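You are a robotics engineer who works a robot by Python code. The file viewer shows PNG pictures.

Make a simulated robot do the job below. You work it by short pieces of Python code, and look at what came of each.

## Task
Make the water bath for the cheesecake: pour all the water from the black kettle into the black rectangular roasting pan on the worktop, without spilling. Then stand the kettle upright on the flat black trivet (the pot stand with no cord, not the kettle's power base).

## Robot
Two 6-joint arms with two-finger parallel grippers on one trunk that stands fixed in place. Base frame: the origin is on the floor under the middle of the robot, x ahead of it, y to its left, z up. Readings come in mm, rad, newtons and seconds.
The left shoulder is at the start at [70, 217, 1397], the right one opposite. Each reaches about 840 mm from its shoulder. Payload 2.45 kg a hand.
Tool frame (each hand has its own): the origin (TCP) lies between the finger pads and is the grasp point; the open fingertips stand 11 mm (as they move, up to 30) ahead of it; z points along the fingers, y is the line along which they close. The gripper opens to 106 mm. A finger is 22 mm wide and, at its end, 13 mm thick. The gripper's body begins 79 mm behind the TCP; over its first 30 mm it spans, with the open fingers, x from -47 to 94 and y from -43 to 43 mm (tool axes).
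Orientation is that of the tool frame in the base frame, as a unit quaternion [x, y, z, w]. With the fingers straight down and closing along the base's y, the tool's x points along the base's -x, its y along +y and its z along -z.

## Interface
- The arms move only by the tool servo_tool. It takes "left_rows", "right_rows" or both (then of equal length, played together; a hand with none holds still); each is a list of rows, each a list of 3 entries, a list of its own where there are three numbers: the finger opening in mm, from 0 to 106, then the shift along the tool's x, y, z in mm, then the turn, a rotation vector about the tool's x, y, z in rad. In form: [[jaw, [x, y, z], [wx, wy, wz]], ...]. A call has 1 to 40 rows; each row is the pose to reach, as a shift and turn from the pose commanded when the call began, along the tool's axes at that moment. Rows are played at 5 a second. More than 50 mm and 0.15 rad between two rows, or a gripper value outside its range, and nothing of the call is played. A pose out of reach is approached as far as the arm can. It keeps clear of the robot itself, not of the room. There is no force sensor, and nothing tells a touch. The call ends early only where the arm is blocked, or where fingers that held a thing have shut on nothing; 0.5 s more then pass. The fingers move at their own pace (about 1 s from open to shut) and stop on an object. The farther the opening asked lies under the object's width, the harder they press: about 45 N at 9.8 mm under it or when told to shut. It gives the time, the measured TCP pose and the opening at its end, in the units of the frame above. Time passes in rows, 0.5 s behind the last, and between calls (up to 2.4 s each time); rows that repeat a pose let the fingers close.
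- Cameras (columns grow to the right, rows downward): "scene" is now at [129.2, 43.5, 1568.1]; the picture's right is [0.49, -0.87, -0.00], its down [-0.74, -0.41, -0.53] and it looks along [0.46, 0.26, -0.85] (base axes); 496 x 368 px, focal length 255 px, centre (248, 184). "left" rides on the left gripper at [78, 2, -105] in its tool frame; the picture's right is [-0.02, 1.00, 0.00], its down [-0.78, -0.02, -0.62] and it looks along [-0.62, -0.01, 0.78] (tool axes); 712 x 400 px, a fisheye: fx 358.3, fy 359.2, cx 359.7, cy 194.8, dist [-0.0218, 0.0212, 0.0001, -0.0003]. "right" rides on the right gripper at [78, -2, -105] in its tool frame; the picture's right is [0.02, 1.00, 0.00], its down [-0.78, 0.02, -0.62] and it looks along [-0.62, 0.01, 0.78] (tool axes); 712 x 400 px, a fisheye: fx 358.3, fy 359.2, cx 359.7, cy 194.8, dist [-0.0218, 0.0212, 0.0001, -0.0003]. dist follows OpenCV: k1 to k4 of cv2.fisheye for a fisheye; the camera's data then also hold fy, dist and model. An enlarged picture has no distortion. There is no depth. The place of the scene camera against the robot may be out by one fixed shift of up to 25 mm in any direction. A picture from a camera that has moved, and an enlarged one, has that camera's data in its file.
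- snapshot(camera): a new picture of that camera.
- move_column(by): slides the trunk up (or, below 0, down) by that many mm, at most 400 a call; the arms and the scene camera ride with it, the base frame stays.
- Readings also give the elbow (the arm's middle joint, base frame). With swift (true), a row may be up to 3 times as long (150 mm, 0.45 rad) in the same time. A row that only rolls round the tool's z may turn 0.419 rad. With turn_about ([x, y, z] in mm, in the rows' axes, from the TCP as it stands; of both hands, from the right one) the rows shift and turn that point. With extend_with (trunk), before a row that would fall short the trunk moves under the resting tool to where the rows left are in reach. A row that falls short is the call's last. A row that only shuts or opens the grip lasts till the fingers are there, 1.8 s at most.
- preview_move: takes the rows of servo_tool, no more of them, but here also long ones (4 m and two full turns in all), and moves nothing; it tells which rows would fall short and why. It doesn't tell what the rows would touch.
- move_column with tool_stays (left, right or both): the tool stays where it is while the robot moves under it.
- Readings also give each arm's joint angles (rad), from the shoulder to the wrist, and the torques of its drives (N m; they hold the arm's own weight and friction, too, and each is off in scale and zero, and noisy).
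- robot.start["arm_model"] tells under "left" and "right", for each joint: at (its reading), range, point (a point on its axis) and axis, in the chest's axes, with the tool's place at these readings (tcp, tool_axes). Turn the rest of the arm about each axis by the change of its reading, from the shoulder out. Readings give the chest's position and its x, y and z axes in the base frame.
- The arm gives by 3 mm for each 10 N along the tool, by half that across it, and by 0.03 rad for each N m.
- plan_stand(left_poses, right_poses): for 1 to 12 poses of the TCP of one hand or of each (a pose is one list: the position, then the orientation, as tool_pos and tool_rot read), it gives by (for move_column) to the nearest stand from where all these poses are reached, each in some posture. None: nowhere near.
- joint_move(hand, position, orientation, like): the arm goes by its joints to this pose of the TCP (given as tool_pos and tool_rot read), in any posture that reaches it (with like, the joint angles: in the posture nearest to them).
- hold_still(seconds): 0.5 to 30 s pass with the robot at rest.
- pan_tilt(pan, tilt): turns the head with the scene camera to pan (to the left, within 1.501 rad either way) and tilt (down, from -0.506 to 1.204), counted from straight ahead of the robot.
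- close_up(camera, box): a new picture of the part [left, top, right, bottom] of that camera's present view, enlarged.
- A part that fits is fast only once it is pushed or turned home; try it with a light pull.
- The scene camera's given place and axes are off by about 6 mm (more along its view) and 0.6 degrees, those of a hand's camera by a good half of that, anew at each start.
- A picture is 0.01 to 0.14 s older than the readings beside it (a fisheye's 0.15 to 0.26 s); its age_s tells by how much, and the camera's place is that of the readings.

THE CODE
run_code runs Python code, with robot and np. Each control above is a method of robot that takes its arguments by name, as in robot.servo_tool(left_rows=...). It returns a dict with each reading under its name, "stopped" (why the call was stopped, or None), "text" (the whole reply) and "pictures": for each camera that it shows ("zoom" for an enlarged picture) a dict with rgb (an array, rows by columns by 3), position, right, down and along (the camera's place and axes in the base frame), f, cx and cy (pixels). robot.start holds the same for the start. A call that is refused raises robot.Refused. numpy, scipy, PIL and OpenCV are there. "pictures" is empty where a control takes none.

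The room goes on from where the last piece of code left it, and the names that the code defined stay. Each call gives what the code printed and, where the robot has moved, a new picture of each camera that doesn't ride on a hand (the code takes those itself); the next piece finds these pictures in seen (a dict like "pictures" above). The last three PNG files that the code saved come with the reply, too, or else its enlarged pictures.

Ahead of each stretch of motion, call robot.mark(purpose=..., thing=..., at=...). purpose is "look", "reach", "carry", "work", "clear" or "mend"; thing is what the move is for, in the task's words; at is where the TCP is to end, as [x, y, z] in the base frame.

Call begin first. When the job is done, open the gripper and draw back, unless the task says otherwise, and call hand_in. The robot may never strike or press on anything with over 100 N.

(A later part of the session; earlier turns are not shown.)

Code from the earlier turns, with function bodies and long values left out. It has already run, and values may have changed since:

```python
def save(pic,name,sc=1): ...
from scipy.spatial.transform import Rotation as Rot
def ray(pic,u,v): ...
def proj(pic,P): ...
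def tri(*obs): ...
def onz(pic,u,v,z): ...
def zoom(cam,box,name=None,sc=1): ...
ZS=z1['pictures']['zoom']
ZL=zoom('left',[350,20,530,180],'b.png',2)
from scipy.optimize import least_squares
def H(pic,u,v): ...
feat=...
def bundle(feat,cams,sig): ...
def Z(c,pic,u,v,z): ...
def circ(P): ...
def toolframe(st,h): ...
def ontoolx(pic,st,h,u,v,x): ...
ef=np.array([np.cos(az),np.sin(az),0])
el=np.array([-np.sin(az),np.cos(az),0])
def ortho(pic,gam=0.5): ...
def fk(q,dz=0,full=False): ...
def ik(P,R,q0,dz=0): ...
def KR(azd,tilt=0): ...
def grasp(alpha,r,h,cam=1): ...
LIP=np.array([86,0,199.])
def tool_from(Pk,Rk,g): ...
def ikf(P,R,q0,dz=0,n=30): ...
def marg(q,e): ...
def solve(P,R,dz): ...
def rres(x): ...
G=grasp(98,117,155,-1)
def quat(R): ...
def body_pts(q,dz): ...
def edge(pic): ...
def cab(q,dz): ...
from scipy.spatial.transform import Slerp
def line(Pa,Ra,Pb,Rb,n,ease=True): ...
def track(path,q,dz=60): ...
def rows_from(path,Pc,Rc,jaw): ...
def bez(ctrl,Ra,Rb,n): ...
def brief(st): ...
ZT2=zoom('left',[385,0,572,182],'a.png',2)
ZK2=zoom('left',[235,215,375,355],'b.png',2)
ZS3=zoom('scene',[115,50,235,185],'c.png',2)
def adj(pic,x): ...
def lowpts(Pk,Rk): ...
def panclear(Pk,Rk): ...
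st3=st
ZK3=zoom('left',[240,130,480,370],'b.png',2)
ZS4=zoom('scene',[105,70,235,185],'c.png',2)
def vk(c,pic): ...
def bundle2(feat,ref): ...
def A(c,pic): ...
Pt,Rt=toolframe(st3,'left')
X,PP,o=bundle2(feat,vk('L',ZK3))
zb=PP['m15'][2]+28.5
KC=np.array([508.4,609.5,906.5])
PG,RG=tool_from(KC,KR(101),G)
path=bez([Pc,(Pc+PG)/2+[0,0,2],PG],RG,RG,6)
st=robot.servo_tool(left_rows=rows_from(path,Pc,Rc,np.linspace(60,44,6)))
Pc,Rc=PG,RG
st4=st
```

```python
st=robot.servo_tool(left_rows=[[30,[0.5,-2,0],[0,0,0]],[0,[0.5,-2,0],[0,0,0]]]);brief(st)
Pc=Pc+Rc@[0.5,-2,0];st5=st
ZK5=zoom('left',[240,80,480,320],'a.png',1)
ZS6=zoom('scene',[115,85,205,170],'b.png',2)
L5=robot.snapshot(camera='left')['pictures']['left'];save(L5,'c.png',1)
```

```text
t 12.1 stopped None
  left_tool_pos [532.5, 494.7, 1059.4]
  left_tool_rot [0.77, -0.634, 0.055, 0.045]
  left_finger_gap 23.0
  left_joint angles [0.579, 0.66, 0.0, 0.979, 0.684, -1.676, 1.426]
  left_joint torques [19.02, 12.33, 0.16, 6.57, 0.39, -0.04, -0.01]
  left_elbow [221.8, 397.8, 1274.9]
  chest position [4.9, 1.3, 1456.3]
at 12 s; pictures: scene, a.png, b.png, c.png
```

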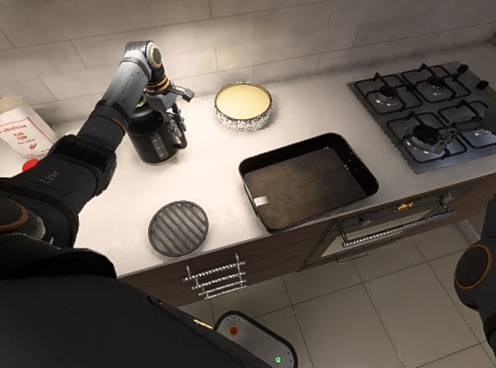

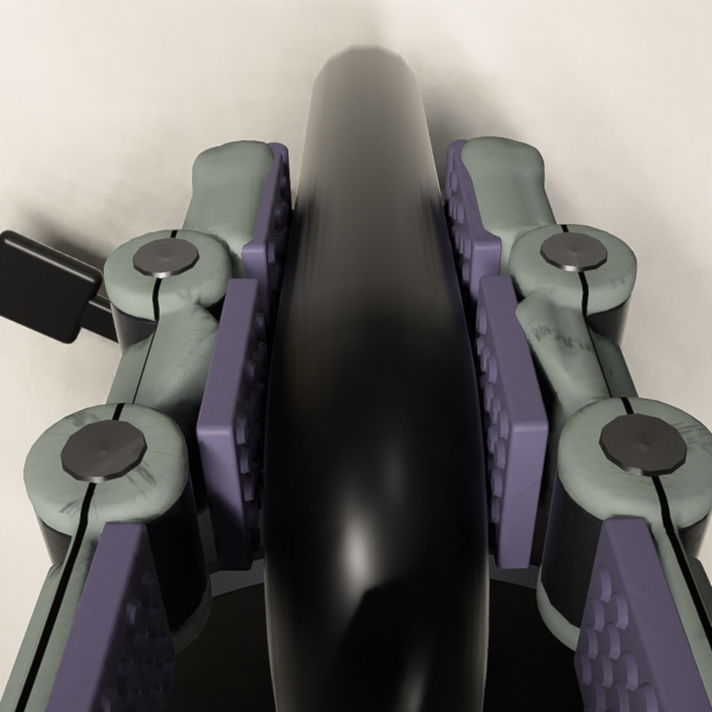

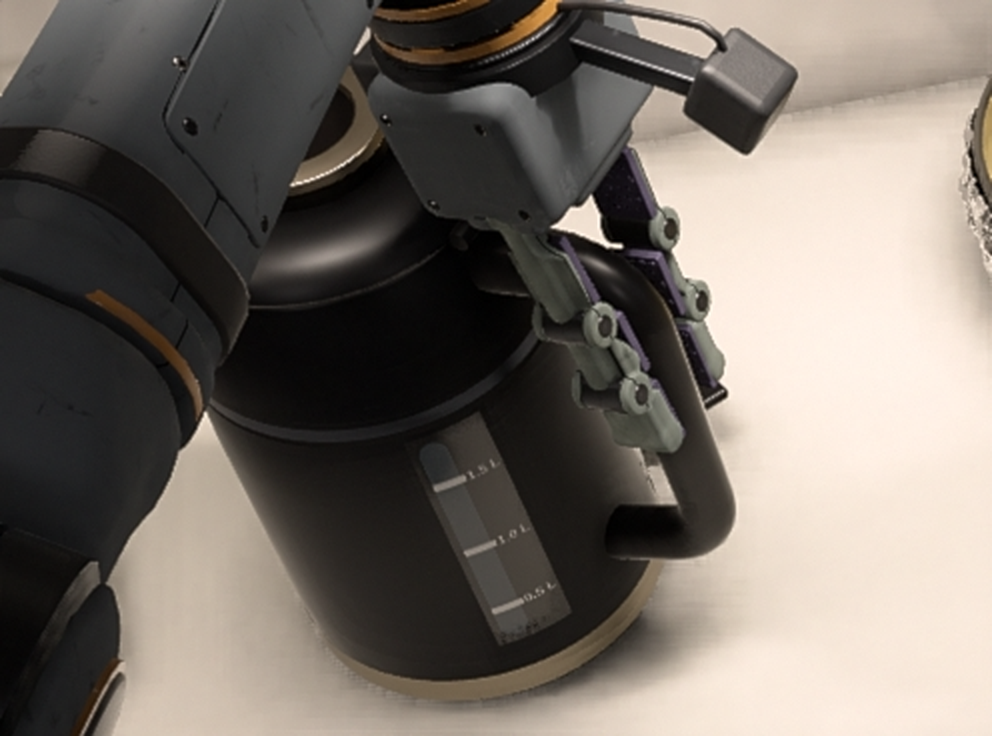

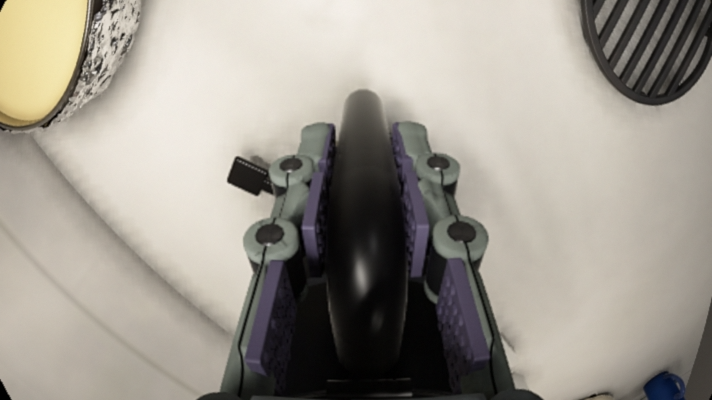

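```python
Pn=Pc+[0,-3,30];Rn=KR(101,-1.5)@G[1]
robot.mark(purpose='carry',thing='black kettle',at=Pn.round().tolist())
path=line(Pc,Rc,Pn,Rn,6)
st=robot.servo_tool(left_rows=rows_from(path,Pc,Rc,0));brief(st);Pc,Rc=Pn,Rn;st6=st
print(Pc,Rot.from_matrix(Rc.T@toolframe(st,'left')[1]).as_rotvec())
ZK6=zoom('left',[240,80,480,320],'a.png',1)
ZS7=zoom('scene',[115,85,205,170],'b.png',2)
L6=robot.snapshot(camera='left')['pictures']['left'];save(L6,'c.png',1)
```

```text
t 13.8 stopped None
  left_tool_pos [533.2, 493.5, 1091.1]
  left_tool_rot [0.771, -0.635, 0.044, 0.036]
  left_finger_gap 23.0
  left_joint angles [0.569, 0.682, 0.0, 1.093, 0.686, -1.754, 1.485]
  left_joint torques [24.37, 14.45, 0.14, 8.93, 0.82, 0.01, -0.03]
  left_elbow [218.3, 405.7, 1277.4]
  chest position [6.4, 3.7, 1457.5]
[ 532.7824  491.5452 1091.5696] [ 0.0005  0.0003 -0.0008]
at 14 s; pictures: scene, a.png, b.png, c.png
```

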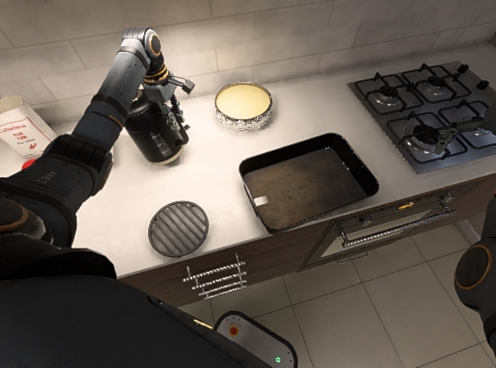

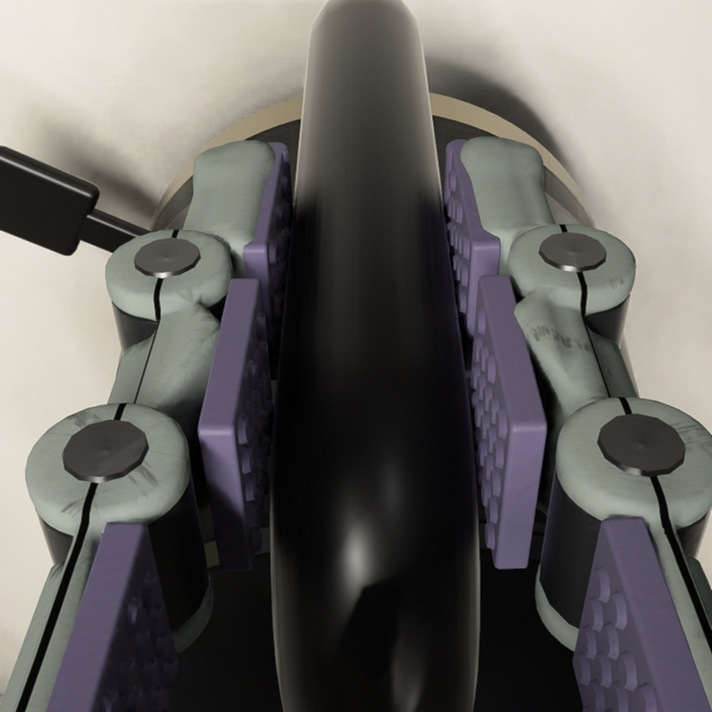

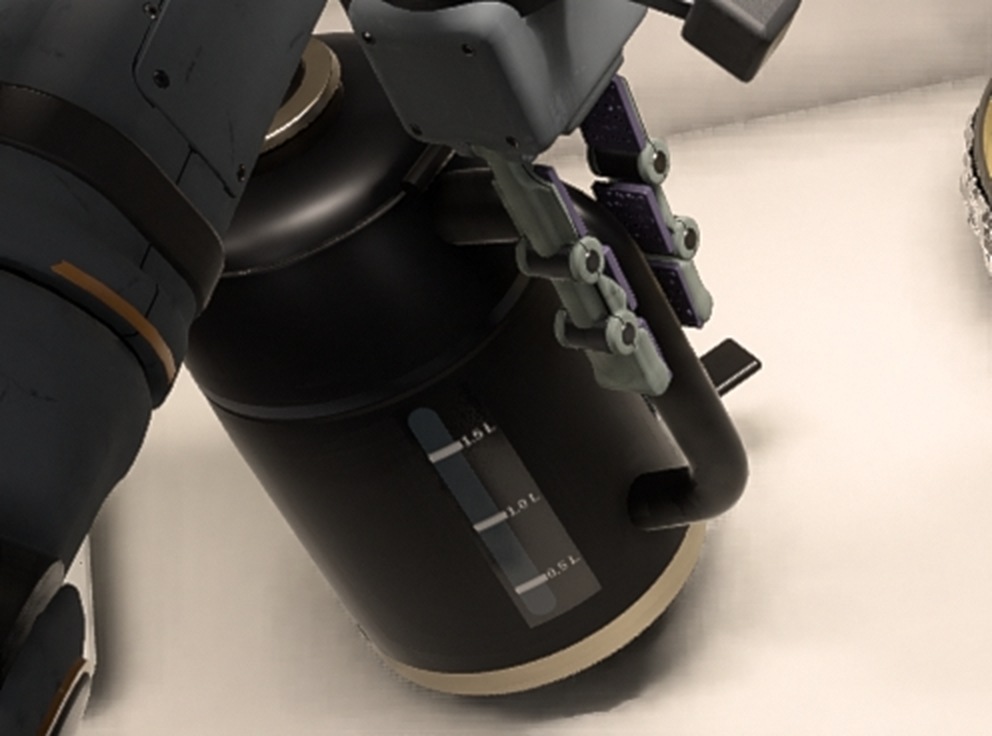

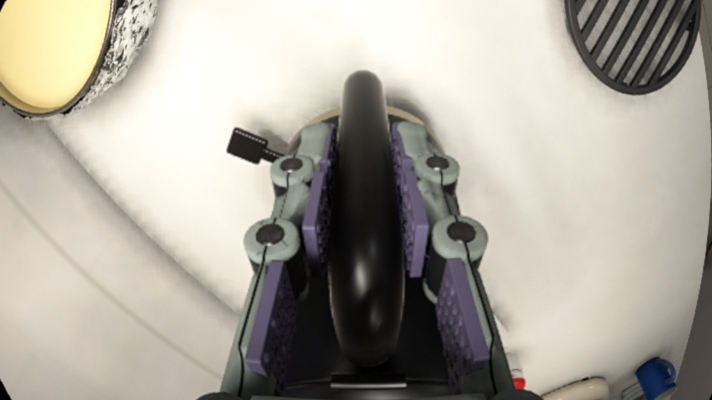

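```python
RK0=KR(101)
KP={k:RK0.T@(PP[k]-KC) for k in('m15','m10','m05','c1','c2','hinge','knob')}
Pt5,Rt5=toolframe(st5,'left')
lv=tri(H(A('S',ZS6),727,393),(A('L',ZK5),5,231));print('lever',lv,RK0.T@(lv[0]-KC))
def kfit(obs,Pk0,Rk0):
    def f(x):
        Rk=Rk0@Rot.from_rotvec(x[3:]).as_matrix();Pk=Pk0+Rk0@x[:3]
        r=[(proj(A(c,pic),Pk+Rk@KP[k])[0]*2+.5-[u,v]) for c,pic,k,u,v in obs]
        return np.r_[np.concatenate(r),x[1]/.5,x[3]/.005,x[5]/.005]
    o=least_squares(f,np.zeros(6));x=o.x
    return Pk0+Rk0@x[:3],Rk0@Rot.from_rotvec(x[3:]).as_matrix(),x,o.fun.round(1)
a=kfit([('S',ZS6,'m15',434,488),('S',ZS6,'m10',466,553),('S',ZS6,'m05',493,611),('S',ZS6,'c1',572,613),('S',ZS6,'c2',478,411)],KC,RK0);print(a)
b=kfit([('S',ZS7,'m15',430,459),('S',ZS7,'m10',475,528),('S',ZS7,'m05',517,590),('S',ZS7,'c1',602,589),('S',ZS7,'hinge',414,185)],KC,RK0);print(b)
print('front edge',b[0]+b[1]@[74,0,0],'tilt',np.degrees(b[2][4]))
Pt6,Rt6=toolframe(st6,'left');print('tcp in kettle',b[1].T@(Pt6-b[0]),RK0.T@(Pt5-KC))
q=np.array(st6['left_joint angles']);P,R,pts,axs=fk(q,60,1)
print('torque per N at TCP',[round(float(np.cross(P-pts[i],[0,0,1])@axs[i])/1000,3) for i in range(7)],'per Nm',(axs@-el).round(2))
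for st_ in(st4,st5,st6):print(st_['left_joint torques'])
for i in range(4):print(robot.snapshot(camera='scene').get('left_joint torques'))
```

```text
lever (array([619. , 560.2, 928.5]), [0.7, 0.7]) [-69.4977 -99.1611  22.    ]
(array([508.3331, 609.6811, 904.712 ]), array([[-0.1891, -0.9819,  0.0024],
       [ 0.9819, -0.1891,  0.005 ],
       [-0.0044,  0.0033,  1.    ]]), array([ 0.1905,  0.0311, -1.788 ,  0.0033,  0.0044, -0.0017]), array([ 0.1,  0.3, -0.5,  0.3,  0.4,  0.7, -0.1, -1.3,  0.1, -0. ,  0.1,  0.7, -0.3]))
(array([512.8984, 583.6831, 917.4809]), array([[-0.185 , -0.9824, -0.0263],
       [ 0.9678, -0.1868,  0.1685],
       [-0.1704,  0.0057,  0.9854]]), array([-26.2009,   0.5104,  10.9809,   0.006 ,   0.1712,  -0.0036]), array([ 1. , -1.9,  1.3, -0.7, -0.2,  0.6, -0.9, -1.1, -0.9,  2.2,  1. ,  1.2, -0.7]))
front edge [499.2078 655.3039 904.8702] tilt 9.811368196778897
tcp in kettle [-120.6267   -2.1098  155.3496] [-117.2893   -1.7523  152.9   ]
torque per N at TCP [0.458, 0.231, 0.0, 0.269, 0.024, -0.001, -0.0] per Nm [-0.19  0.83  0.    0.19 -0.98  0.09 -0.01]
[19.01, 13.42, -0.01, 6.54, 0.16, -0.01, 0.07]
[19.02, 12.33, 0.16, 6.57, 0.39, -0.04, -0.01]
[24.37, 14.45, 0.14, 8.93, 0.82, 0.01, -0.03]
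None
None
None
None
at 14 s; pictures: none, as the robot has not moved
```

```python
def sgrasp(beta,r,h,zoff=0,yaw=0):
    # from the kettle's left (+y) side, closing radially; camera on the under side
    b_=np.radians(beta);z=np.array([0,-np.cos(b_),-np.sin(b_)]);x=np.array([0,np.sin(b_),-np.cos(b_)])
    R=Rot.from_euler('y',3,degrees=True).as_matrix()@Rot.from_euler('z',yaw,degrees=True).as_matrix()@np.c_[x,np.cross(z,x),z]
    return np.array([-r,0,h])-R[:,2]*zoff,R
TR=np.array([296.5,355,919.])
def solve(P,R,dz):
    c=[ikf(P,R,[a1,.1,0,2.0,a5,a6,a7],dz,40) for a1,a5,a6,a7 in[(-.2,0,-1.5,0),(-.2,0,-1.5,1.5),(-.5,-1.0,-1.5,.5),(-.5,1.0,-1.5,0),(-.6,0,-.9,0)]]
    return max(c,key=lambda t:marg(*t))
for be in(0,15,30,45,55,62):
  for yaw in(0,20):
    g=sgrasp(be,119,130,5,yaw);out=[]
    for a in range(60,261,10):
        q,e=solve(*tool_from(TR+[0,0,10],KR(a),g),65);out.append((round(float(marg(q,e)),2),a,q.round(2)))
    out.sort(key=lambda t:-t[0])
    print(be,yaw,out[0],[(o_[0],o_[1]) for o_ in out[1:8]])
```

```text
0 0 (0.21, 100, array([-0.94, -0.08,  0.  ,  1.92,  0.19,  0.6 , -0.15])) [(0.21, 190), (0.2, 180), (0.18, 110), (0.15, 90), (0.14, 170), (0.1, 80), (0.08, 160)]
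0 20 (0.17, 170, array([ 0.19, -0.22,  0.  ,  1.08, -1.69, -1.83,  1.92])) [(0.13, 90), (0.11, 160), (0.1, 80), (0.04, 70), (0.03, 150), (0.03, 180), (-0.0, 60)]
15 0 (0.26, 190, array([ 0.1 , -0.14,  0.  ,  1.39, -1.43, -1.73,  1.75])) [(0.18, 180), (0.12, 100), (0.12, 200), (0.11, 110), (0.09, 170), (0.04, 90), (0.01, 160)]
15 20 (0.16, 170, array([ 0.11, -0.24,  0.  ,  1.37, -1.51, -1.75,  1.77])) [(0.1, 180), (0.06, 160), (0.04, 90), (-0.01, 80), (-0.03, 190), (-0.04, 150), (-0.08, 70)]
30 0 (0.27, 190, array([ 0.06, -0.1 ,  0.  ,  1.6 , -1.16, -1.74,  1.62])) [(0.21, 180), (0.12, 200), (0.11, 170), (0.1, 100), (0.06, 110), (0.01, 90), (0.01, 160)]
30 20 (0.18, 170, array([ 0.06, -0.22,  0.  ,  1.59, -1.26, -1.74,  1.63])) [(0.11, 180), (0.06, 160), (-0.02, 190), (-0.05, 80), (-0.06, 90), (-0.06, 150), (-0.12, 200)]
45 0 (0.31, 180, array([-0.04, -0.08,  0.  ,  1.86, -0.88, -1.69,  1.41])) [(0.22, 170), (0.18, 190), (0.13, 160), (0.09, 110), (0.06, 200), (0.05, 100), (0.04, 150)]
45 20 (0.19, 170, array([ 0.05, -0.14,  0.  ,  1.77, -0.93, -1.81,  1.54])) [(0.15, 160), (0.06, 180), (0.02, 150), (-0.0, 80), (-0.05, 90), (-0.05, 190), (-0.11, 140)]
55 0 (0.31, 170, array([-0.1 , -0.03,  0.  ,  2.01, -0.63, -1.7 ,  1.26])) [(0.28, 160), (0.2, 150), (0.2, 180), (0.14, 140), (0.11, 120), (0.11, 130), (0.1, 190)]
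55 20 (0.23, 160, array([-0.05, -0.13,  0.  ,  1.95, -0.74, -1.78,  1.37])) [(0.16, 150), (0.11, 170), (0.04, 140), (0.01, 180), (-0.02, 90), (-0.05, 80), (-0.07, 70)]
62 0 (0.33, 150, array([-0.24, -0.05,  0.  ,  2.18, -0.44, -1.62,  0.95])) [(0.3, 160), (0.26, 140), (0.21, 170), (0.18, 130), (0.13, 180), (0.12, 120), (0.07, 250)]
62 20 (0.24, 150, array([-0.12, -0.11,  0.  ,  2.08, -0.58, -1.76,  1.22])) [(0.19, 140), (0.14, 160), (0.1, 130), (0.06, 170), (0.03, 100), (0.02, 120), (-0.01, 180)]
at 14 s; pictures: none, as the robot has not moved
```

```python
FE=b[0]+b[1]@[74,0,0];KC2=FE-74*ef;KC2[2]=904.8;print(KC2)
def rot_about(P,R,c,axis,ang):
    Q=Rot.from_rotvec(np.array(axis)*ang).as_matrix();return c+Q@(P-c),Q@R
tt=np.arange(1,8)/7;tt=tt*tt*(3-2*tt)
down=[rot_about(Pc,Rc,FE,el,-np.radians(9.8)*t) for t in tt]
print(down[-1][0]);qn=np.array(st6['left_joint angles']);Q=track(down,qn);print(Q[-1].round(2))
G2=sgrasp(47,118.5,135,4)
# clearance model
HC=np.array([[-66,0,193],[-97,0,196],[-110,0,190],[-116.5,0,175],[-122,0,78],[-117,0,64],[-105,0,57],[-73,0,49]],float)
def kdist(p):
    rr=np.hypot(p[:,0],p[:,1]);h=p[:,2]
    def cyl(a,b_):return np.hypot(np.maximum(a,0),np.maximum(b_,0))+np.minimum(np.maximum(a,b_),0)
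    d=np.minimum(cyl(rr-(75-h*.043),h-212),cyl(rr-40,h-238))
    for a,c in zip(HC[:-1],HC[1:]):
        t=np.clip((p-a)@(c-a)/((c-a)@(c-a)),0,1);d=np.minimum(d,np.linalg.norm(p-a-t[:,None]*(c-a),axis=1)-11)
    return d
def gpts(jaw):
    L=[]
    for sg in(-1,1):
        for z in np.arange(22,-76,-4):
            th=13 if z>0 else 22
            for x in(-11,0,11):
                for y in(0,th):L.append([x,sg*(jaw/2+y),z])
    for x in np.linspace(-47,35,7):
        for y in np.linspace(-43,43,7):
            for z in(-79,-109,-140):L.append([x,y,z])
    return np.array(L+[[94,15,-100],[94,-15,-100]])
def gclear(P,R,jaw,Pk,Rk):return round(float(kdist((gpts(jaw)@R.T+P-Pk)@Rk).min()))
PG2,RG2=tool_from(KC2,RK0,G2);PP2=PG2-RG2[:,2]*48
Pa,Ra=down[-1]
def bez2(ctrl,Ra,Rb,n,r0=0,r1=1):
    sl=Slerp([0,1],Rot.from_matrix([Ra,Rb]));out=[]
    for t in np.arange(1,n+1)/n:
        k=t*t*(3-2*t);k=.5*k+.5*t;c=np.array(ctrl,float)
        while len(c)>1:c=c[:-1]*(1-k)+c[1:]*k
        m=np.clip((t-r0)/(r1-r0),0,1);m=.5*m+.5*m*m*(3-2*m)
        out.append((c[0],sl(m).as_matrix()))
    return out
re=bez2([Pa,Pa-85*ef,PP2-70*ef+25*el,PP2],Ra,RG2,19,.12,1)
print([gclear(P,R,42,KC2,RK0) for P,R in re],gclear(PG2,RG2,40,KC2,RK0))
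print(track(re+[(PG2,RG2)],Q[-1,:7]).round(2))
print(max(Rot.from_matrix(a_[1].T@b_[1]).magnitude() for a_,b_ in zip(re,re[1:])))
q=np.array([.3,.7,0,1.5,0,-1,0]);ks=[(KC2,RK0),(KC2+[0,0,40],RK0),(np.array([540,400,1000]),KR(80)),(np.array([560,230,1005]),KR(58,8))]
for t,lx,ly,lz in[(30,590,130,1165),(45,575,85,1130),(70,580,90,1060),(90,590,100,1020),(112,595,105,1020),(60,585,120,1100)]:
    Rk=KR(52,t);ks.append((np.array([lx,ly,lz])-Rk@LIP,Rk))
ks+=[(np.array([520,250,1010]),KR(85,15)),(np.array([450,360,990]),KR(125,0)),(TR+[0,0,40],KR(168)),(TR-[0,0,5],KR(168))]
for Pk,Rk in ks:
    q,e=ikf(*tool_from(Pk,Rk,G2),q,60,100);f_=fk(q,60,1)[2];print(Pk.round(),q.round(2),round(e,1),panclear(Pk,Rk),cab(q,60),f_[5].round(),f_[3].round())
seq=[down[-1],re[6],re[12],re[-1]]+[tool_from(*k,G2) for k in ks];Pe,Re=seq[-1];seq.append((Pe-Re[:,2]*55,Re))
print(robot.preview_move(left_rows=rows_from(seq,Pc,Rc,0))['text'])
```

```text
[513.3277 582.6635 904.8   ]
[ 538.3805  462.7454 1060.3937]
[ 0.55  0.53  0.    1.13  0.39 -1.73  1.53  0.03]
[8, 10, 15, 20, 25, 29, 33, 35, 35, 34, 32, 29, 24, 20, 16, 12, 11, 11, 11] 7
[[ 0.55  0.52  0.    1.14  0.38 -1.73  1.54  0.  ]
 [ 0.54  0.5   0.    1.16  0.37 -1.74  1.56  0.  ]
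 [ 0.52  0.49  0.    1.21  0.36 -1.75  1.54  0.  ]
 [ 0.48  0.47  0.    1.27  0.33 -1.74  1.51  0.  ]
 [ 0.44  0.46  0.    1.35  0.31 -1.73  1.47  0.  ]
 [ 0.39  0.46  0.    1.43  0.29 -1.72  1.41  0.  ]
 [ 0.33  0.46  0.    1.51  0.27 -1.69  1.35  0.  ]
 [ 0.27  0.47  0.    1.59  0.27 -1.66  1.28  0.  ]
 [ 0.21  0.49  0.    1.66  0.27 -1.61  1.21  0.01]
 [ 0.14  0.52  0.    1.73  0.28 -1.55  1.14  0.01]
 [ 0.07  0.57  0.    1.79  0.31 -1.48  1.07  0.01]
 [ 0.    0.64  0.    1.84  0.35 -1.39  1.02  0.02]
 [-0.07  0.72  0.    1.87  0.4  -1.28  0.97  0.02]
 [-0.14  0.81  0.    1.89  0.45 -1.17  0.93  0.02]
 [-0.21  0.91  0.    1.9   0.5  -1.04  0.89  0.02]
 [-0.27  1.    0.    1.89  0.54 -0.92  0.86  0.02]
 [-0.33  1.08  0.    1.88  0.58 -0.8   0.83  0.01]
 [-0.37  1.14  0.    1.86  0.6  -0.7   0.8   0.01]
 [-0.41  1.19  0.    1.84  0.63 -0.61  0.77  0.01]
 [-0.16  0.85  0.    1.64  0.65 -0.72  0.36  0.  ]]
0.12474549082378848
[513. 583. 905.] [-0.16  0.85  0.    1.64  0.65 -0.72  0.36] 0.0 150 205 [ 386.  446. 1201.] [  68.  440. 1257.]
[513. 583. 945.] [-0.19  0.99  0.    1.74  0.7  -0.76  0.48] 0.0 150 167 [ 386.  446. 1241.] [  67.  466. 1291.]
[ 540  400 1000] [-0.13  0.7   0.    2.11  0.63 -1.11  0.21] 0.0 30 178 [ 372.  318. 1296.] [  70.  408. 1227.]
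[ 560  230 1005] [ 0.03  0.23  0.    2.11  0.69 -1.47 -0.25] 0.0 23 191 [ 396.  252. 1314.] [ 109.  284. 1168.]
[ 483.   -7. 1036.] [ 0.06 -0.61  0.    2.12  0.25 -1.84 -0.39] 0.0 23 255 [ 397.  127. 1347.] [ 113.   46. 1215.]
[ 451.  -74. 1050.] [ 0.1  -0.56  0.    2.04  0.49 -1.83 -0.13] 0.0 43 251 [ 413.  123. 1337.] [ 123.   60. 1208.]
[ 447.  -81. 1073.] [ 0.24 -0.06  0.    1.74  1.28 -1.57  0.22] 0.0 53 197 [ 476.  202. 1278.] [ 169.  201. 1175.]
[ 467.  -57. 1106.] [ 0.39  0.13  0.    1.34  1.72 -1.51  0.19] 0.0 46 198 [ 531.  270. 1216.] [ 208.  256. 1195.]
[ 501.  -15. 1174.] [ 0.63  0.2   0.    0.79  2.05 -1.62  0.18] 0.0 46 184 [ 577.  327. 1165.] [ 266.  277. 1239.]
[ 452.  -50. 1075.] [ 0.24 -0.07  0.    1.89  1.14 -1.65  0.22] 0.0 48 182 [ 458.  202. 1318.] [ 168.  197. 1175.]
[ 520  250 1010] [-0.03  0.14  0.    2.23  0.39 -1.42  0.19] 0.0 21 214 [ 367.  234. 1325.] [  89.  257. 1161.]
[450 360 990] [-0.03 -0.21  0.    2.09 -0.54 -1.35  0.48] 0.0 40 251 [ 390.  183. 1286.] [  91.  156. 1165.]
[296. 355. 959.] [-0.12 -0.2   0.    2.08 -0.9  -1.61  1.13] 0.0 152 277 [ 373.  185. 1255.] [  64.  159. 1163.]
[296. 355. 914.] [-0.16 -0.16  0.    1.97 -0.87 -1.53  1.24] 0.0 152 305 [ 373.  185. 1210.] [  53.  169. 1162.]
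left hand would fall short: row 9, 10, 11, 16, 17, 18, 19 (row 9: the arm would meet the robot's body; short by 102.0 mm and 0.262 rad; no clear posture reaches the last pose from here; it does with the tool turned by [-0.262, 0.052, -0.017] rad about the base axes; with extend_with the robot looks for a place from which the rows are in reach)
at 14 s; pictures: scene
```

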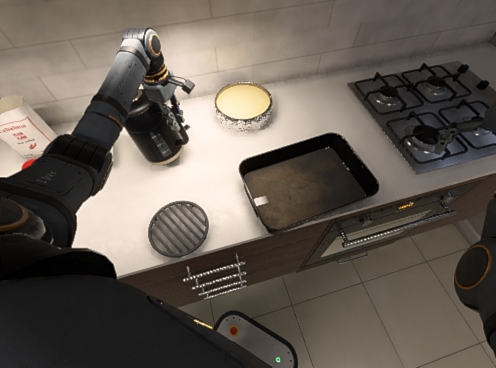

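```python
def pv(seq):
    t=robot.preview_move(left_rows=rows_from(seq,Pc,Rc,0))['text'];return t[:150]
for be in(47,54,60):
    g=sgrasp(be,118.5,132,4)
    for a in(165,175,185,195):
        ks=[(np.array([420,430,960]),KR(150)),(TR+[10,20,35],KR(a)),(TR-[0,0,5],KR(a))]
        seq=[tool_from(*k,g) for k in ks];Pe,Re=seq[-1];seq.append((Pe-Re[:,2]*50,Re))
        Q=track(seq,np.array([0,.2,0,2,-.3,-1.5,1]))
        print(be,a,'q2',Q[:,1].round(2),'q6',Q[:,5].round(2),pv(seq))
```

```text
47 165 q2 [ 0.11 -0.09 -0.19 -0.44] q6 [-1.5  -1.61 -1.48 -1.42] left hand would fall short: row 3, 4 (row 3: the arm would meet the robot's body; short by 14.0 mm and 0.0 rad; no clear posture reaches the last pose
47 175 q2 [ 0.11 -0.01 -0.1  -0.29] q6 [-1.5  -1.74 -1.63 -1.63] left hand would fall short: row 4 (row 4: the arm would meet the robot's body; short by 34.0 mm and 0.0 rad; no clear posture reaches the last pose fr
47 185 q2 [ 0.11  0.07 -0.01 -0.16] q6 [-1.5  -1.87 -1.77 -1.8 ] every row is in reach
47 195 q2 [ 0.11  0.16  0.08 -0.05] q6 [-1.5  -1.97 -1.89 -1.95] every row is in reach
54 165 q2 [ 0.19  0.03 -0.09 -0.3 ] q6 [-1.6  -1.74 -1.6  -1.61] left hand would fall short: row 4 (row 4: the arm would meet the robot's body; short by 30.0 mm and 0.0 rad; no clear posture reaches the last pose fr
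54 175 q2 [ 0.19  0.1  -0.   -0.17] q6 [-1.6  -1.84 -1.72 -1.77] every row is in reach
54 185 q2 [ 0.19  0.17  0.08 -0.06] q6 [-1.6  -1.93 -1.83 -1.9 ] every row is in reach
54 195 q2 [0.19 0.25 0.16 0.05] q6 [-1.6  -2.02 -1.92 -2.01] every row is in reach
60 165 q2 [ 0.25  0.14  0.02 -0.14] q6 [-1.68 -1.84 -1.7  -1.77] every row is in reach
60 175 q2 [ 0.25  0.21  0.09 -0.04] q6 [-1.68 -1.91 -1.79 -1.89] every row is in reach
60 185 q2 [0.25 0.27 0.17 0.06] q6 [-1.68 -1.98 -1.87 -1.98] every row is in reach
60 195 q2 [0.25 0.34 0.24 0.16] q6 [-1.68 -2.04 -1.95 -2.07] left hand would fall short: row 2, 4 (row 2: joint 5 at its end (1 is at the shoulder); short by 8.0 mm and 0.052 rad; no clear posture reaches the la
at 14 s; pictures: scene
```

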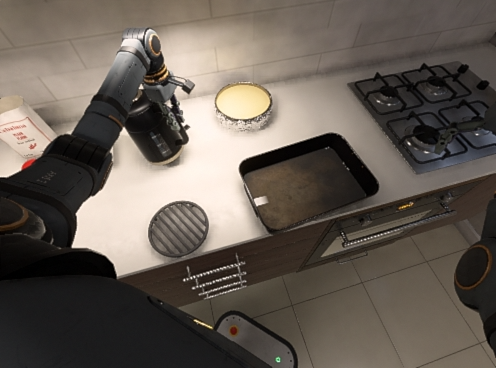

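```python
G2=sgrasp(50,118.5,134,4)
PANC=np.array([612.,85.]);pu=np.array([np.cos(-.69),np.sin(-.69)]);pvv=np.array([-pu[1],pu[0]])
def lipP(u,v,z):return np.r_[PANC+u*pu+v*pvv,z]
def kp(a,t,u,v,z):Rk=KR(a,t);return lipP(u,v,z)-Rk@LIP,Rk
ks=[(KC2,RK0),(KC2+[0,0,40],RK0),(np.array([535,430,1005]),KR(78)),(np.array([540,270,1015]),KR(50,8)),
 kp(41,30,-70,70,1175),kp(40,48,-68,0,1130),kp(43,60,-62,-20,1095),kp(46,75,-60,-25,1050),kp(50,90,-58,-22,1015),kp(55,112,-55,-15,1010),kp(55,70,-70,20,1075),
 (np.array([500,200,1030]),KR(70,30)),(np.array([490,345,1000]),KR(100,6)),(np.array([420,400,970]),KR(145,0)),(TR+[8,10,35],KR(180)),(TR-[0,0,5],KR(183))]
q=np.array([-.16,.85,0,1.6,.65,-.7,.36])
for Pk,Rk in ks:
    q,e=ikf(*tool_from(Pk,Rk,G2),q,60,100);f_=fk(q,60,1)[2];print(Pk.round(),q.round(2),round(e,1),panclear(Pk,Rk),cab(q,60),f_[5].round(),f_[3].round())
PG2,RG2=tool_from(KC2,RK0,G2);PP2=PG2-RG2[:,2]*48
re=bez2([Pa,Pa-85*ef,PP2-70*ef+25*el,PP2],Ra,RG2,18,.12,1)
print([gclear(P,R,42,KC2,RK0) for P,R in re],gclear(PG2,RG2,40,KC2,RK0))
print(max(Rot.from_matrix(a_[1].T@b_[1]).magnitude() for a_,b_ in zip(re,re[1:])),track(re,Q0:=np.array([.55,.53,0,1.13,.39,-1.73,1.53]))[-1].round(2))
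seq=[down[-1],re[6],re[12],re[-1]]+[tool_from(*k,G2) for k in ks];Pe,Re=seq[-1];seq.append((Pe-Re[:,2]*55,Re))
print(robot.preview_move(left_rows=rows_from(seq,Pc,Rc,0))['text'])
```

```text
[513. 583. 905.] [-0.12  0.84  0.    1.62  0.68 -0.8   0.32] 0.0 150 196 [ 395.  448. 1208.] [  75.  438. 1256.]
[513. 583. 945.] [-0.15  0.97  0.    1.72  0.74 -0.83  0.42] 0.0 150 158 [ 395.  448. 1248.] [  74.  463. 1286.]
[ 535  430 1005] [-0.17  0.96  0.    2.09  0.84 -1.01  0.25] 0.0 50 152 [ 373.  352. 1308.] [  69.  461. 1284.]
[ 540  270 1015] [-0.01  0.65  0.    2.12  1.09 -1.37 -0.23] 0.0 36 152 [ 388.  310. 1330.] [  97.  397. 1219.]
[ 471.   69. 1046.] [ 0.21 -0.02  0.    2.09  0.92 -1.93 -0.13] 0.0 33 177 [ 421.  214. 1363.] [ 160.  211. 1172.]
[ 402.   -4. 1061.] [ 0.19 -0.08  0.    2.04  1.11 -1.94  0.09] 0.0 35 187 [ 427.  203. 1345.] [ 154.  193. 1171.]
[ 394.  -38. 1070.] [ 0.21 -0.04  0.    1.92  1.25 -1.82  0.19] 0.0 60 185 [ 449.  208. 1316.] [ 159.  204. 1172.]
[ 401.  -50. 1082.] [ 0.25  0.07  0.    1.69  1.52 -1.67  0.23] 0.0 61 185 [ 482.  238. 1266.] [ 171.  239. 1176.]
[ 425.  -47. 1101.] [ 0.32  0.16  0.    1.42  1.77 -1.59  0.2 ] 0.0 41 207 [ 511.  276. 1211.] [ 189.  264. 1186.]
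[ 473.  -16. 1164.] [ 0.46  0.23  0.    1.    2.1  -1.59  0.2 ] 0.0 36 205 [ 541.  329. 1152.] [ 226.  284. 1211.]
[ 447.  -32. 1088.] [ 0.25  0.13  0.    1.79  1.45 -1.55  0.28] 0.0 55 162 [ 472.  252. 1294.] [ 170.  257. 1178.]
[ 500  200 1030] [ 0.02  0.63  0.    2.16  1.16 -1.28  0.29] 0.0 18 150 [ 386.  302. 1347.] [ 104.  393. 1217.]
[ 490  345 1000] [-0.07  0.22  0.    2.22  0.16 -1.43  0.37] 0.0 31 216 [ 364.  244. 1313.] [  78.  281. 1165.]
[420 400 970] [ 0.08  0.02  0.    1.93 -0.51 -1.54  0.87] 0.0 85 215 [ 428.  221. 1273.] [ 124.  222. 1163.]
[304. 365. 954.] [ 0.02  0.03  0.    1.95 -0.7  -1.84  1.35] 0.0 152 232 [ 414.  223. 1257.] [ 105.  226. 1160.]
[296. 355. 914.] [-0.01  0.01  0.    1.86 -0.71 -1.77  1.47] 0.0 152 263 [ 413.  219. 1217.] [  95.  219. 1159.]
[8, 11, 15, 21, 26, 31, 33, 35, 35, 33, 29, 25, 20, 15, 11, 9, 10, 10] 7
0.1302720091468372 [-0.35  1.16  0.    1.82  0.73 -0.7   0.65  0.01]
every row is in reach
at 14 s; pictures: scene
```

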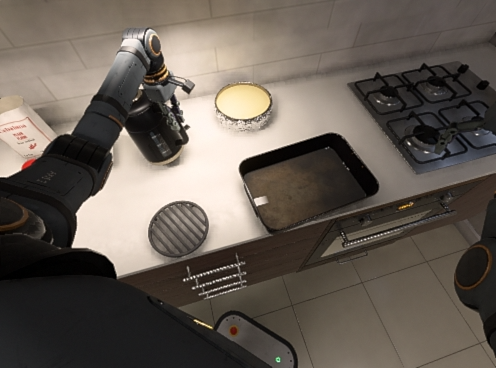

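```python
robot.mark(purpose='mend',thing='black kettle',at=Pa.round().tolist())
st=robot.servo_tool(left_rows=rows_from(down+[down[-1],down[-1]],Pc,Rc,[0]*8+[42]));brief(st);Pc,Rc=down[-1];st7=st
ZK7=zoom('left',[240,80,480,320],'a.png',1)
ZS8=zoom('scene',[115,85,205,170],'b.png',2)
```

```text
t 16.1 stopped None
  left_tool_pos [538.3, 463.4, 1059.5]
  left_tool_rot [0.77, -0.637, -0.024, -0.017]
  left_finger_gap 42.0
  left_joint angles [0.527, 0.541, 0.0, 1.164, 0.408, -1.74, 1.543]
  left_joint torques [19.52, 10.55, 0.14, 7.09, 0.03, -0.09, 0.05]
  left_elbow [224.5, 371.3, 1251.2]
  chest position [5.3, 1.3, 1455.8]
at 16 s; pictures: scene, a.png, b.png
```

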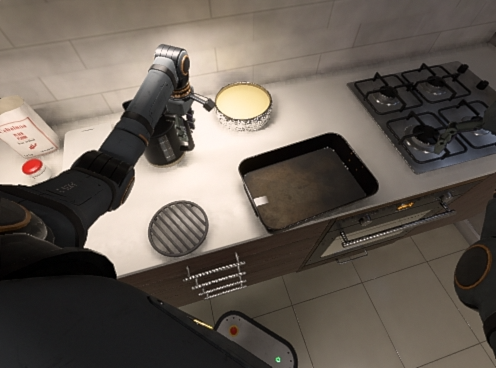

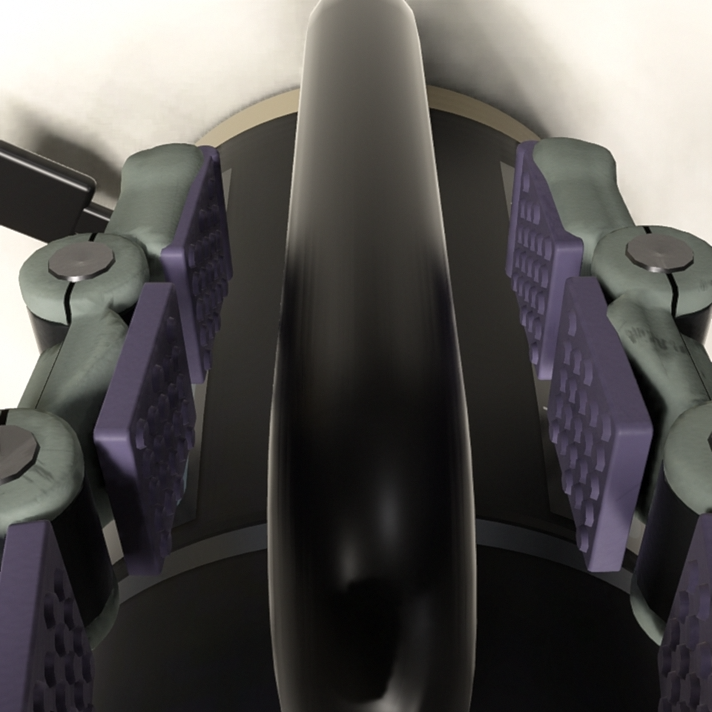

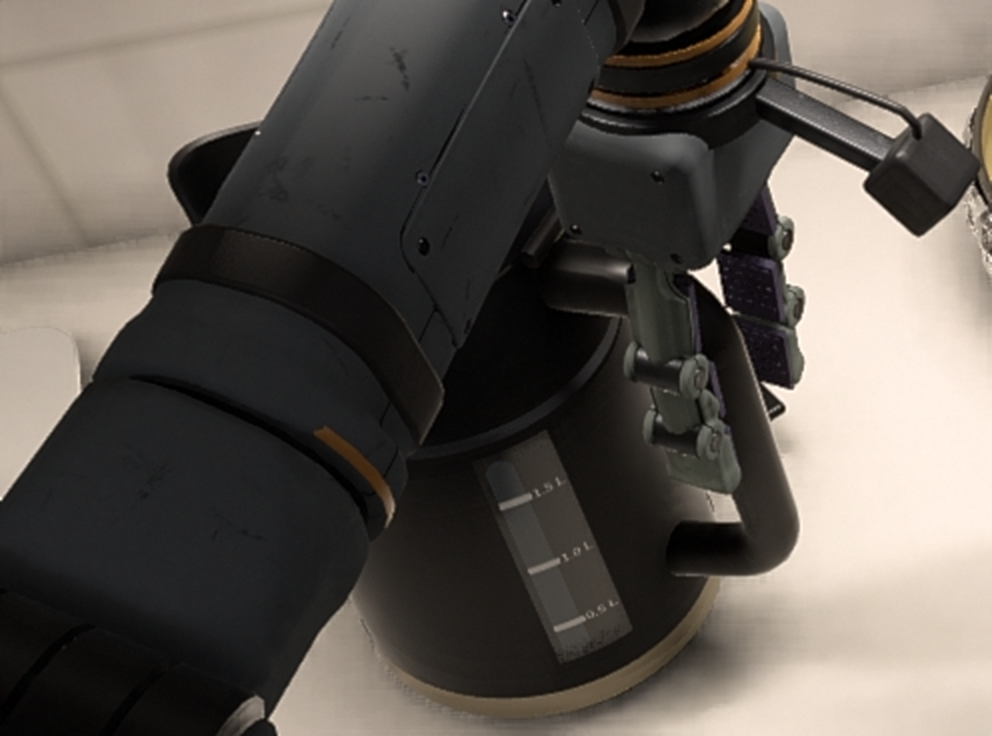

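```python
c_=kfit([('S',ZS8,'m15',500,505),('S',ZS8,'m10',529,571),('S',ZS8,'m05',555,629),('S',ZS8,'c1',633,631),('S',ZS8,'c2',546,429),('S',ZS8,'hinge',531,259)],KC2,RK0);print(c_)
assert np.linalg.norm(c_[0]-KC2)<4
robot.mark(purpose='mend',thing='black kettle',at=PG2.round().tolist())
st=robot.servo_tool(left_rows=rows_from(re,Pc,Rc,42));brief(st);Pc,Rc=re[-1];st8=st
ZK8=zoom('left',[240,60,480,300],'a.png',2)
ZS9=zoom('scene',[115,85,205,170],'b.png',2)
L8=robot.snapshot(camera='left')['pictures']['left'];save(L8,'c.png',1)
```

```text
(array([513.2031, 582.6714, 904.9831]), array([[-0.1867, -0.9824,  0.0061],
       [ 0.9824, -0.1867,  0.0006],
       [ 0.0006,  0.0061,  1.    ]]), array([ 0.0316,  0.1208,  0.1831,  0.0061, -0.0006, -0.0042]), array([ 0.6,  1.2,  0.5,  0.1, -0.1,  0.4, -0.8, -1.8,  0.4, -0.1, -0.6, -0.1,  0.2,  1.2, -0.8]))
t 21.0 stopped None
  left_tool_pos [501.7, 460.6, 1078.6]
  left_tool_rot [-0.099, 0.935, 0.011, 0.341]
  left_finger_gap 42.0
  left_joint angles [-0.386, 1.206, 0.0, 1.84, 0.71, -0.674, 0.712]
  left_joint torques [11.13, 15.42, 0.25, 3.1, -0.24, 0.6, 0.0]
  left_elbow [59.1, 497.1, 1347.7]
  chest position [3.3, 1.6, 1455.2]
at 21 s; pictures: scene, a.png, b.png, c.png
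```

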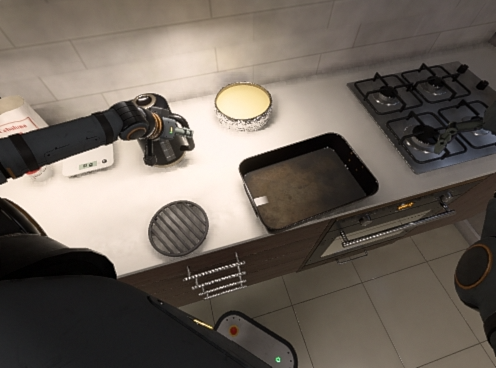

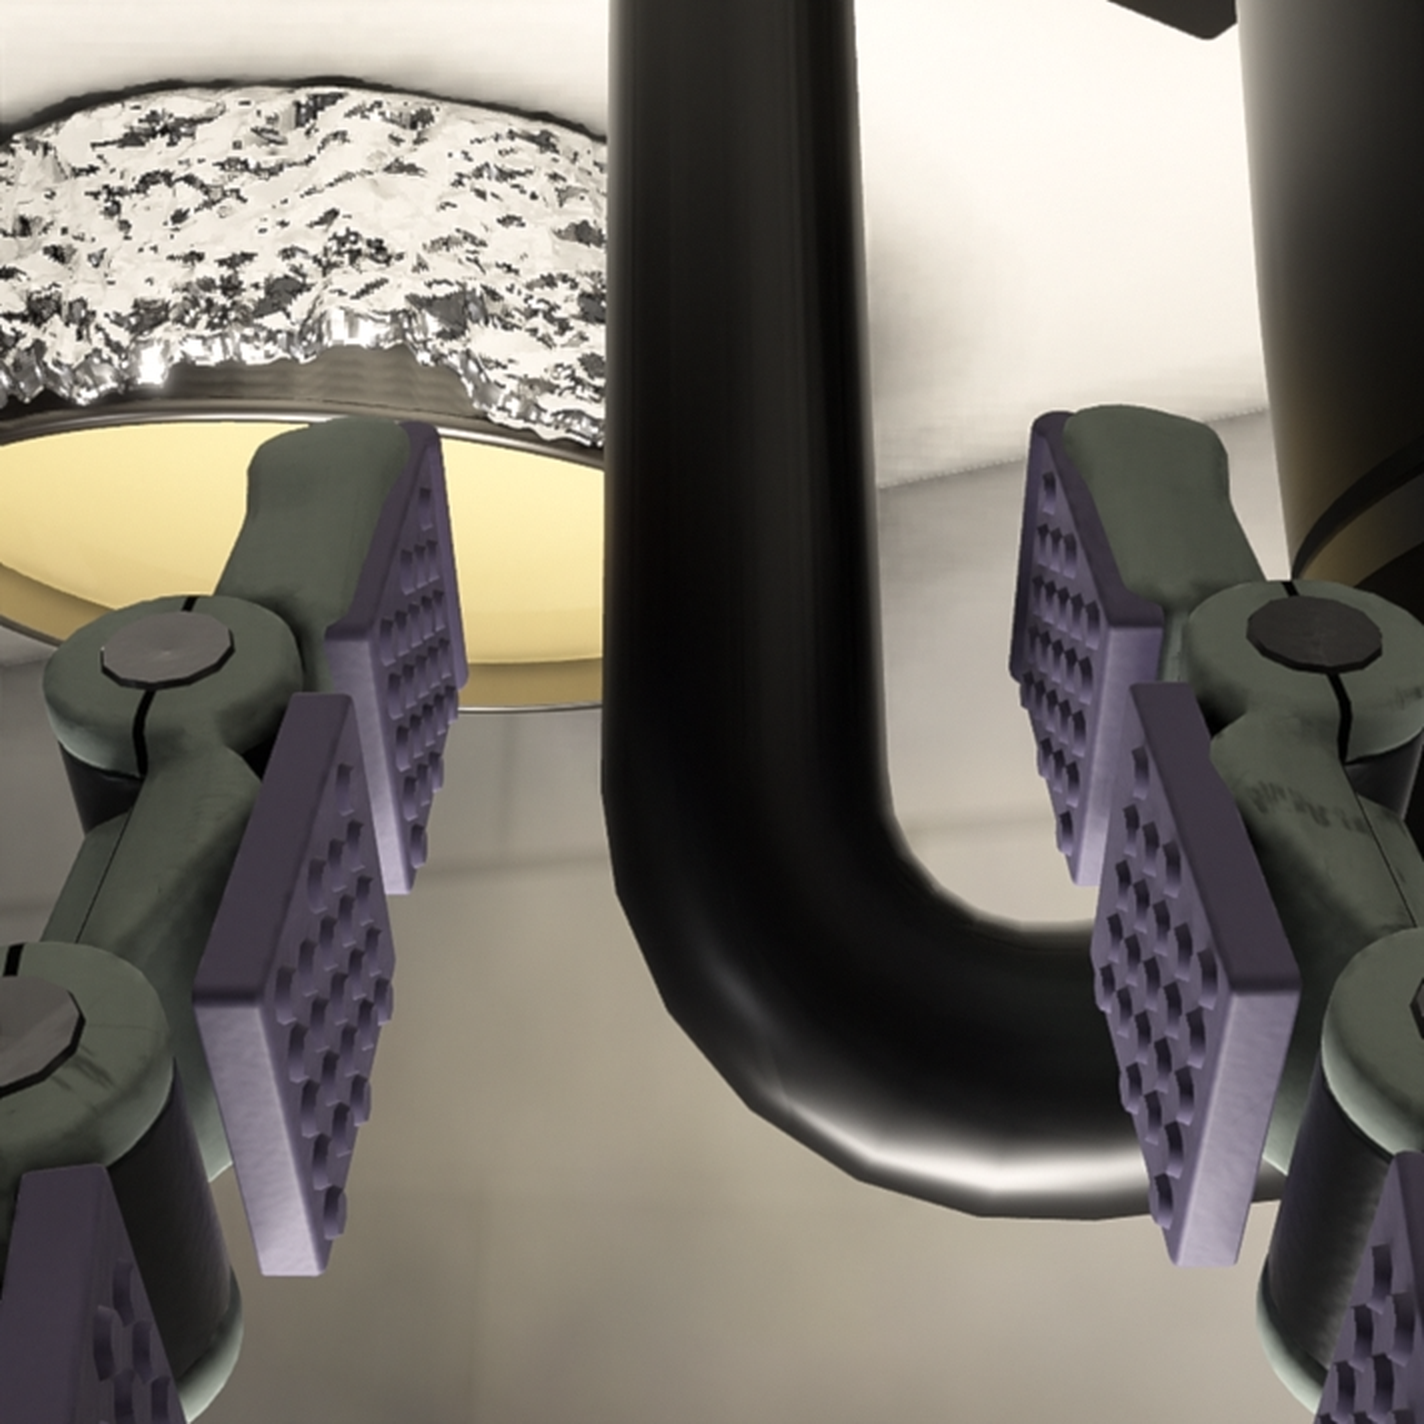

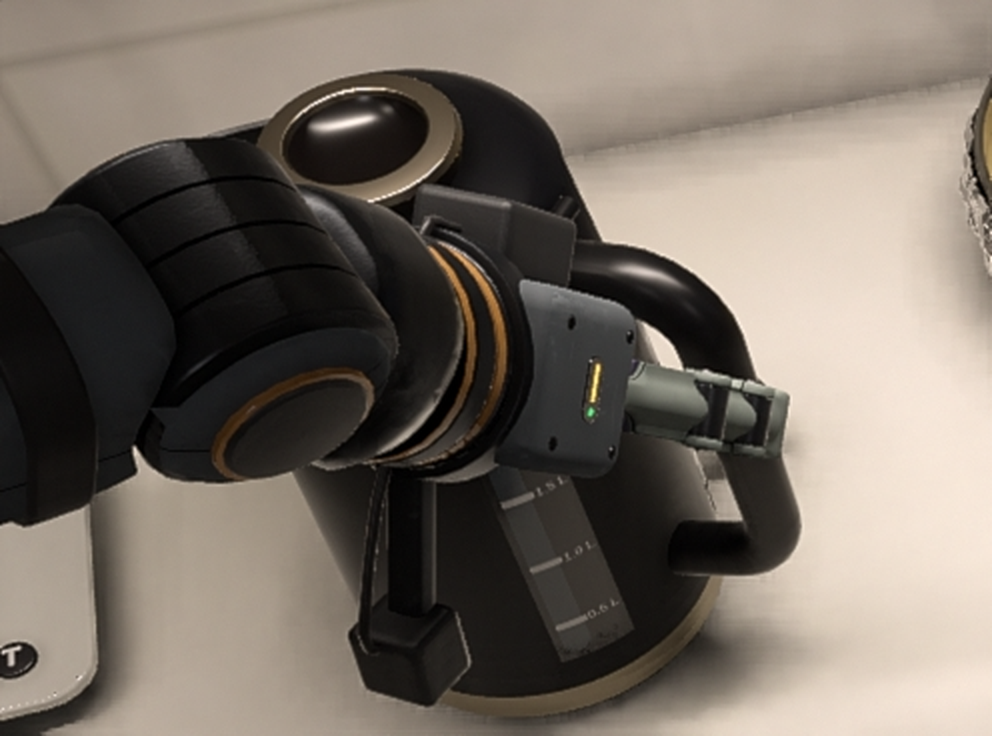

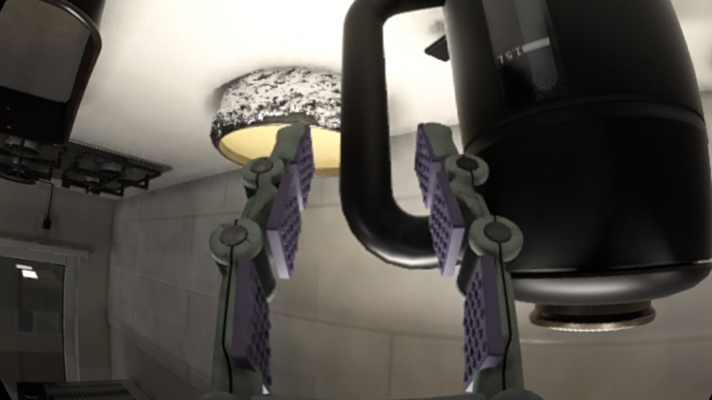

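```python
ZK8b=zoom('left',[410,0,610,130],'a.png',2)
KP['lever']=np.array([-69.5,-99.2,23.8])
for k in('m15','c2','lever'):print(k,proj(A('L',ZK8b),c_[0]+c_[1]@KP[k])*2+.5)
KP['c3']=RK0.T@(PP['c3']-KC);print('c3',proj(A('L',ZK8b),c_[0]+c_[1]@KP['c3'])*2+.5)
Pt8,Rt8=toolframe(st8,'left')
for u,v in[(609,20),(856,20),(602,700),(884,700),(1060,925),(1040,1220),(1240,20),(1290,550)]:
    o_,d=ray(A('L',ZK8),(u-.5)/2,(v-.5)/2);W=o_+d*((KC2-o_)@el)/(d@el);print((RK0.T@(W-KC2)).round(1),(Rt8.T@(W-Pt8)).round(1))
print(Pc,Pt8)
```

```text
m15 [[820.6917 647.2328]]
c2 [[ 497.5419 1091.5714]]
lever [[ 90.2738 780.1172]]
c3 [[909.7691 951.3841]]
[-130.9   -0.    98.8] [21.7 -9.8 80.2]
[-108.5   -0.    98.2] [21.4 12.6 79.9]
[-128.5   -0.   162.5] [-19.1 -10.4  31.3]
[-104.9   -0.   161.7] [-19.3  13.2  31. ]
[-90.2  -0.  180.2] [-31.6  27.   16.3]
[-91.8  -0.  203.8] [-46.7  24.3  -1.7]
[-73.9  -0.   97.3] [20.9 47.2 79.4]
[-70.7  -0.  147.5] [-11.3  48.   40.8]
[ 502.7299  462.0093 1078.5797] [ 501.7  460.6 1078.6]
at 21 s; pictures: a.png
```

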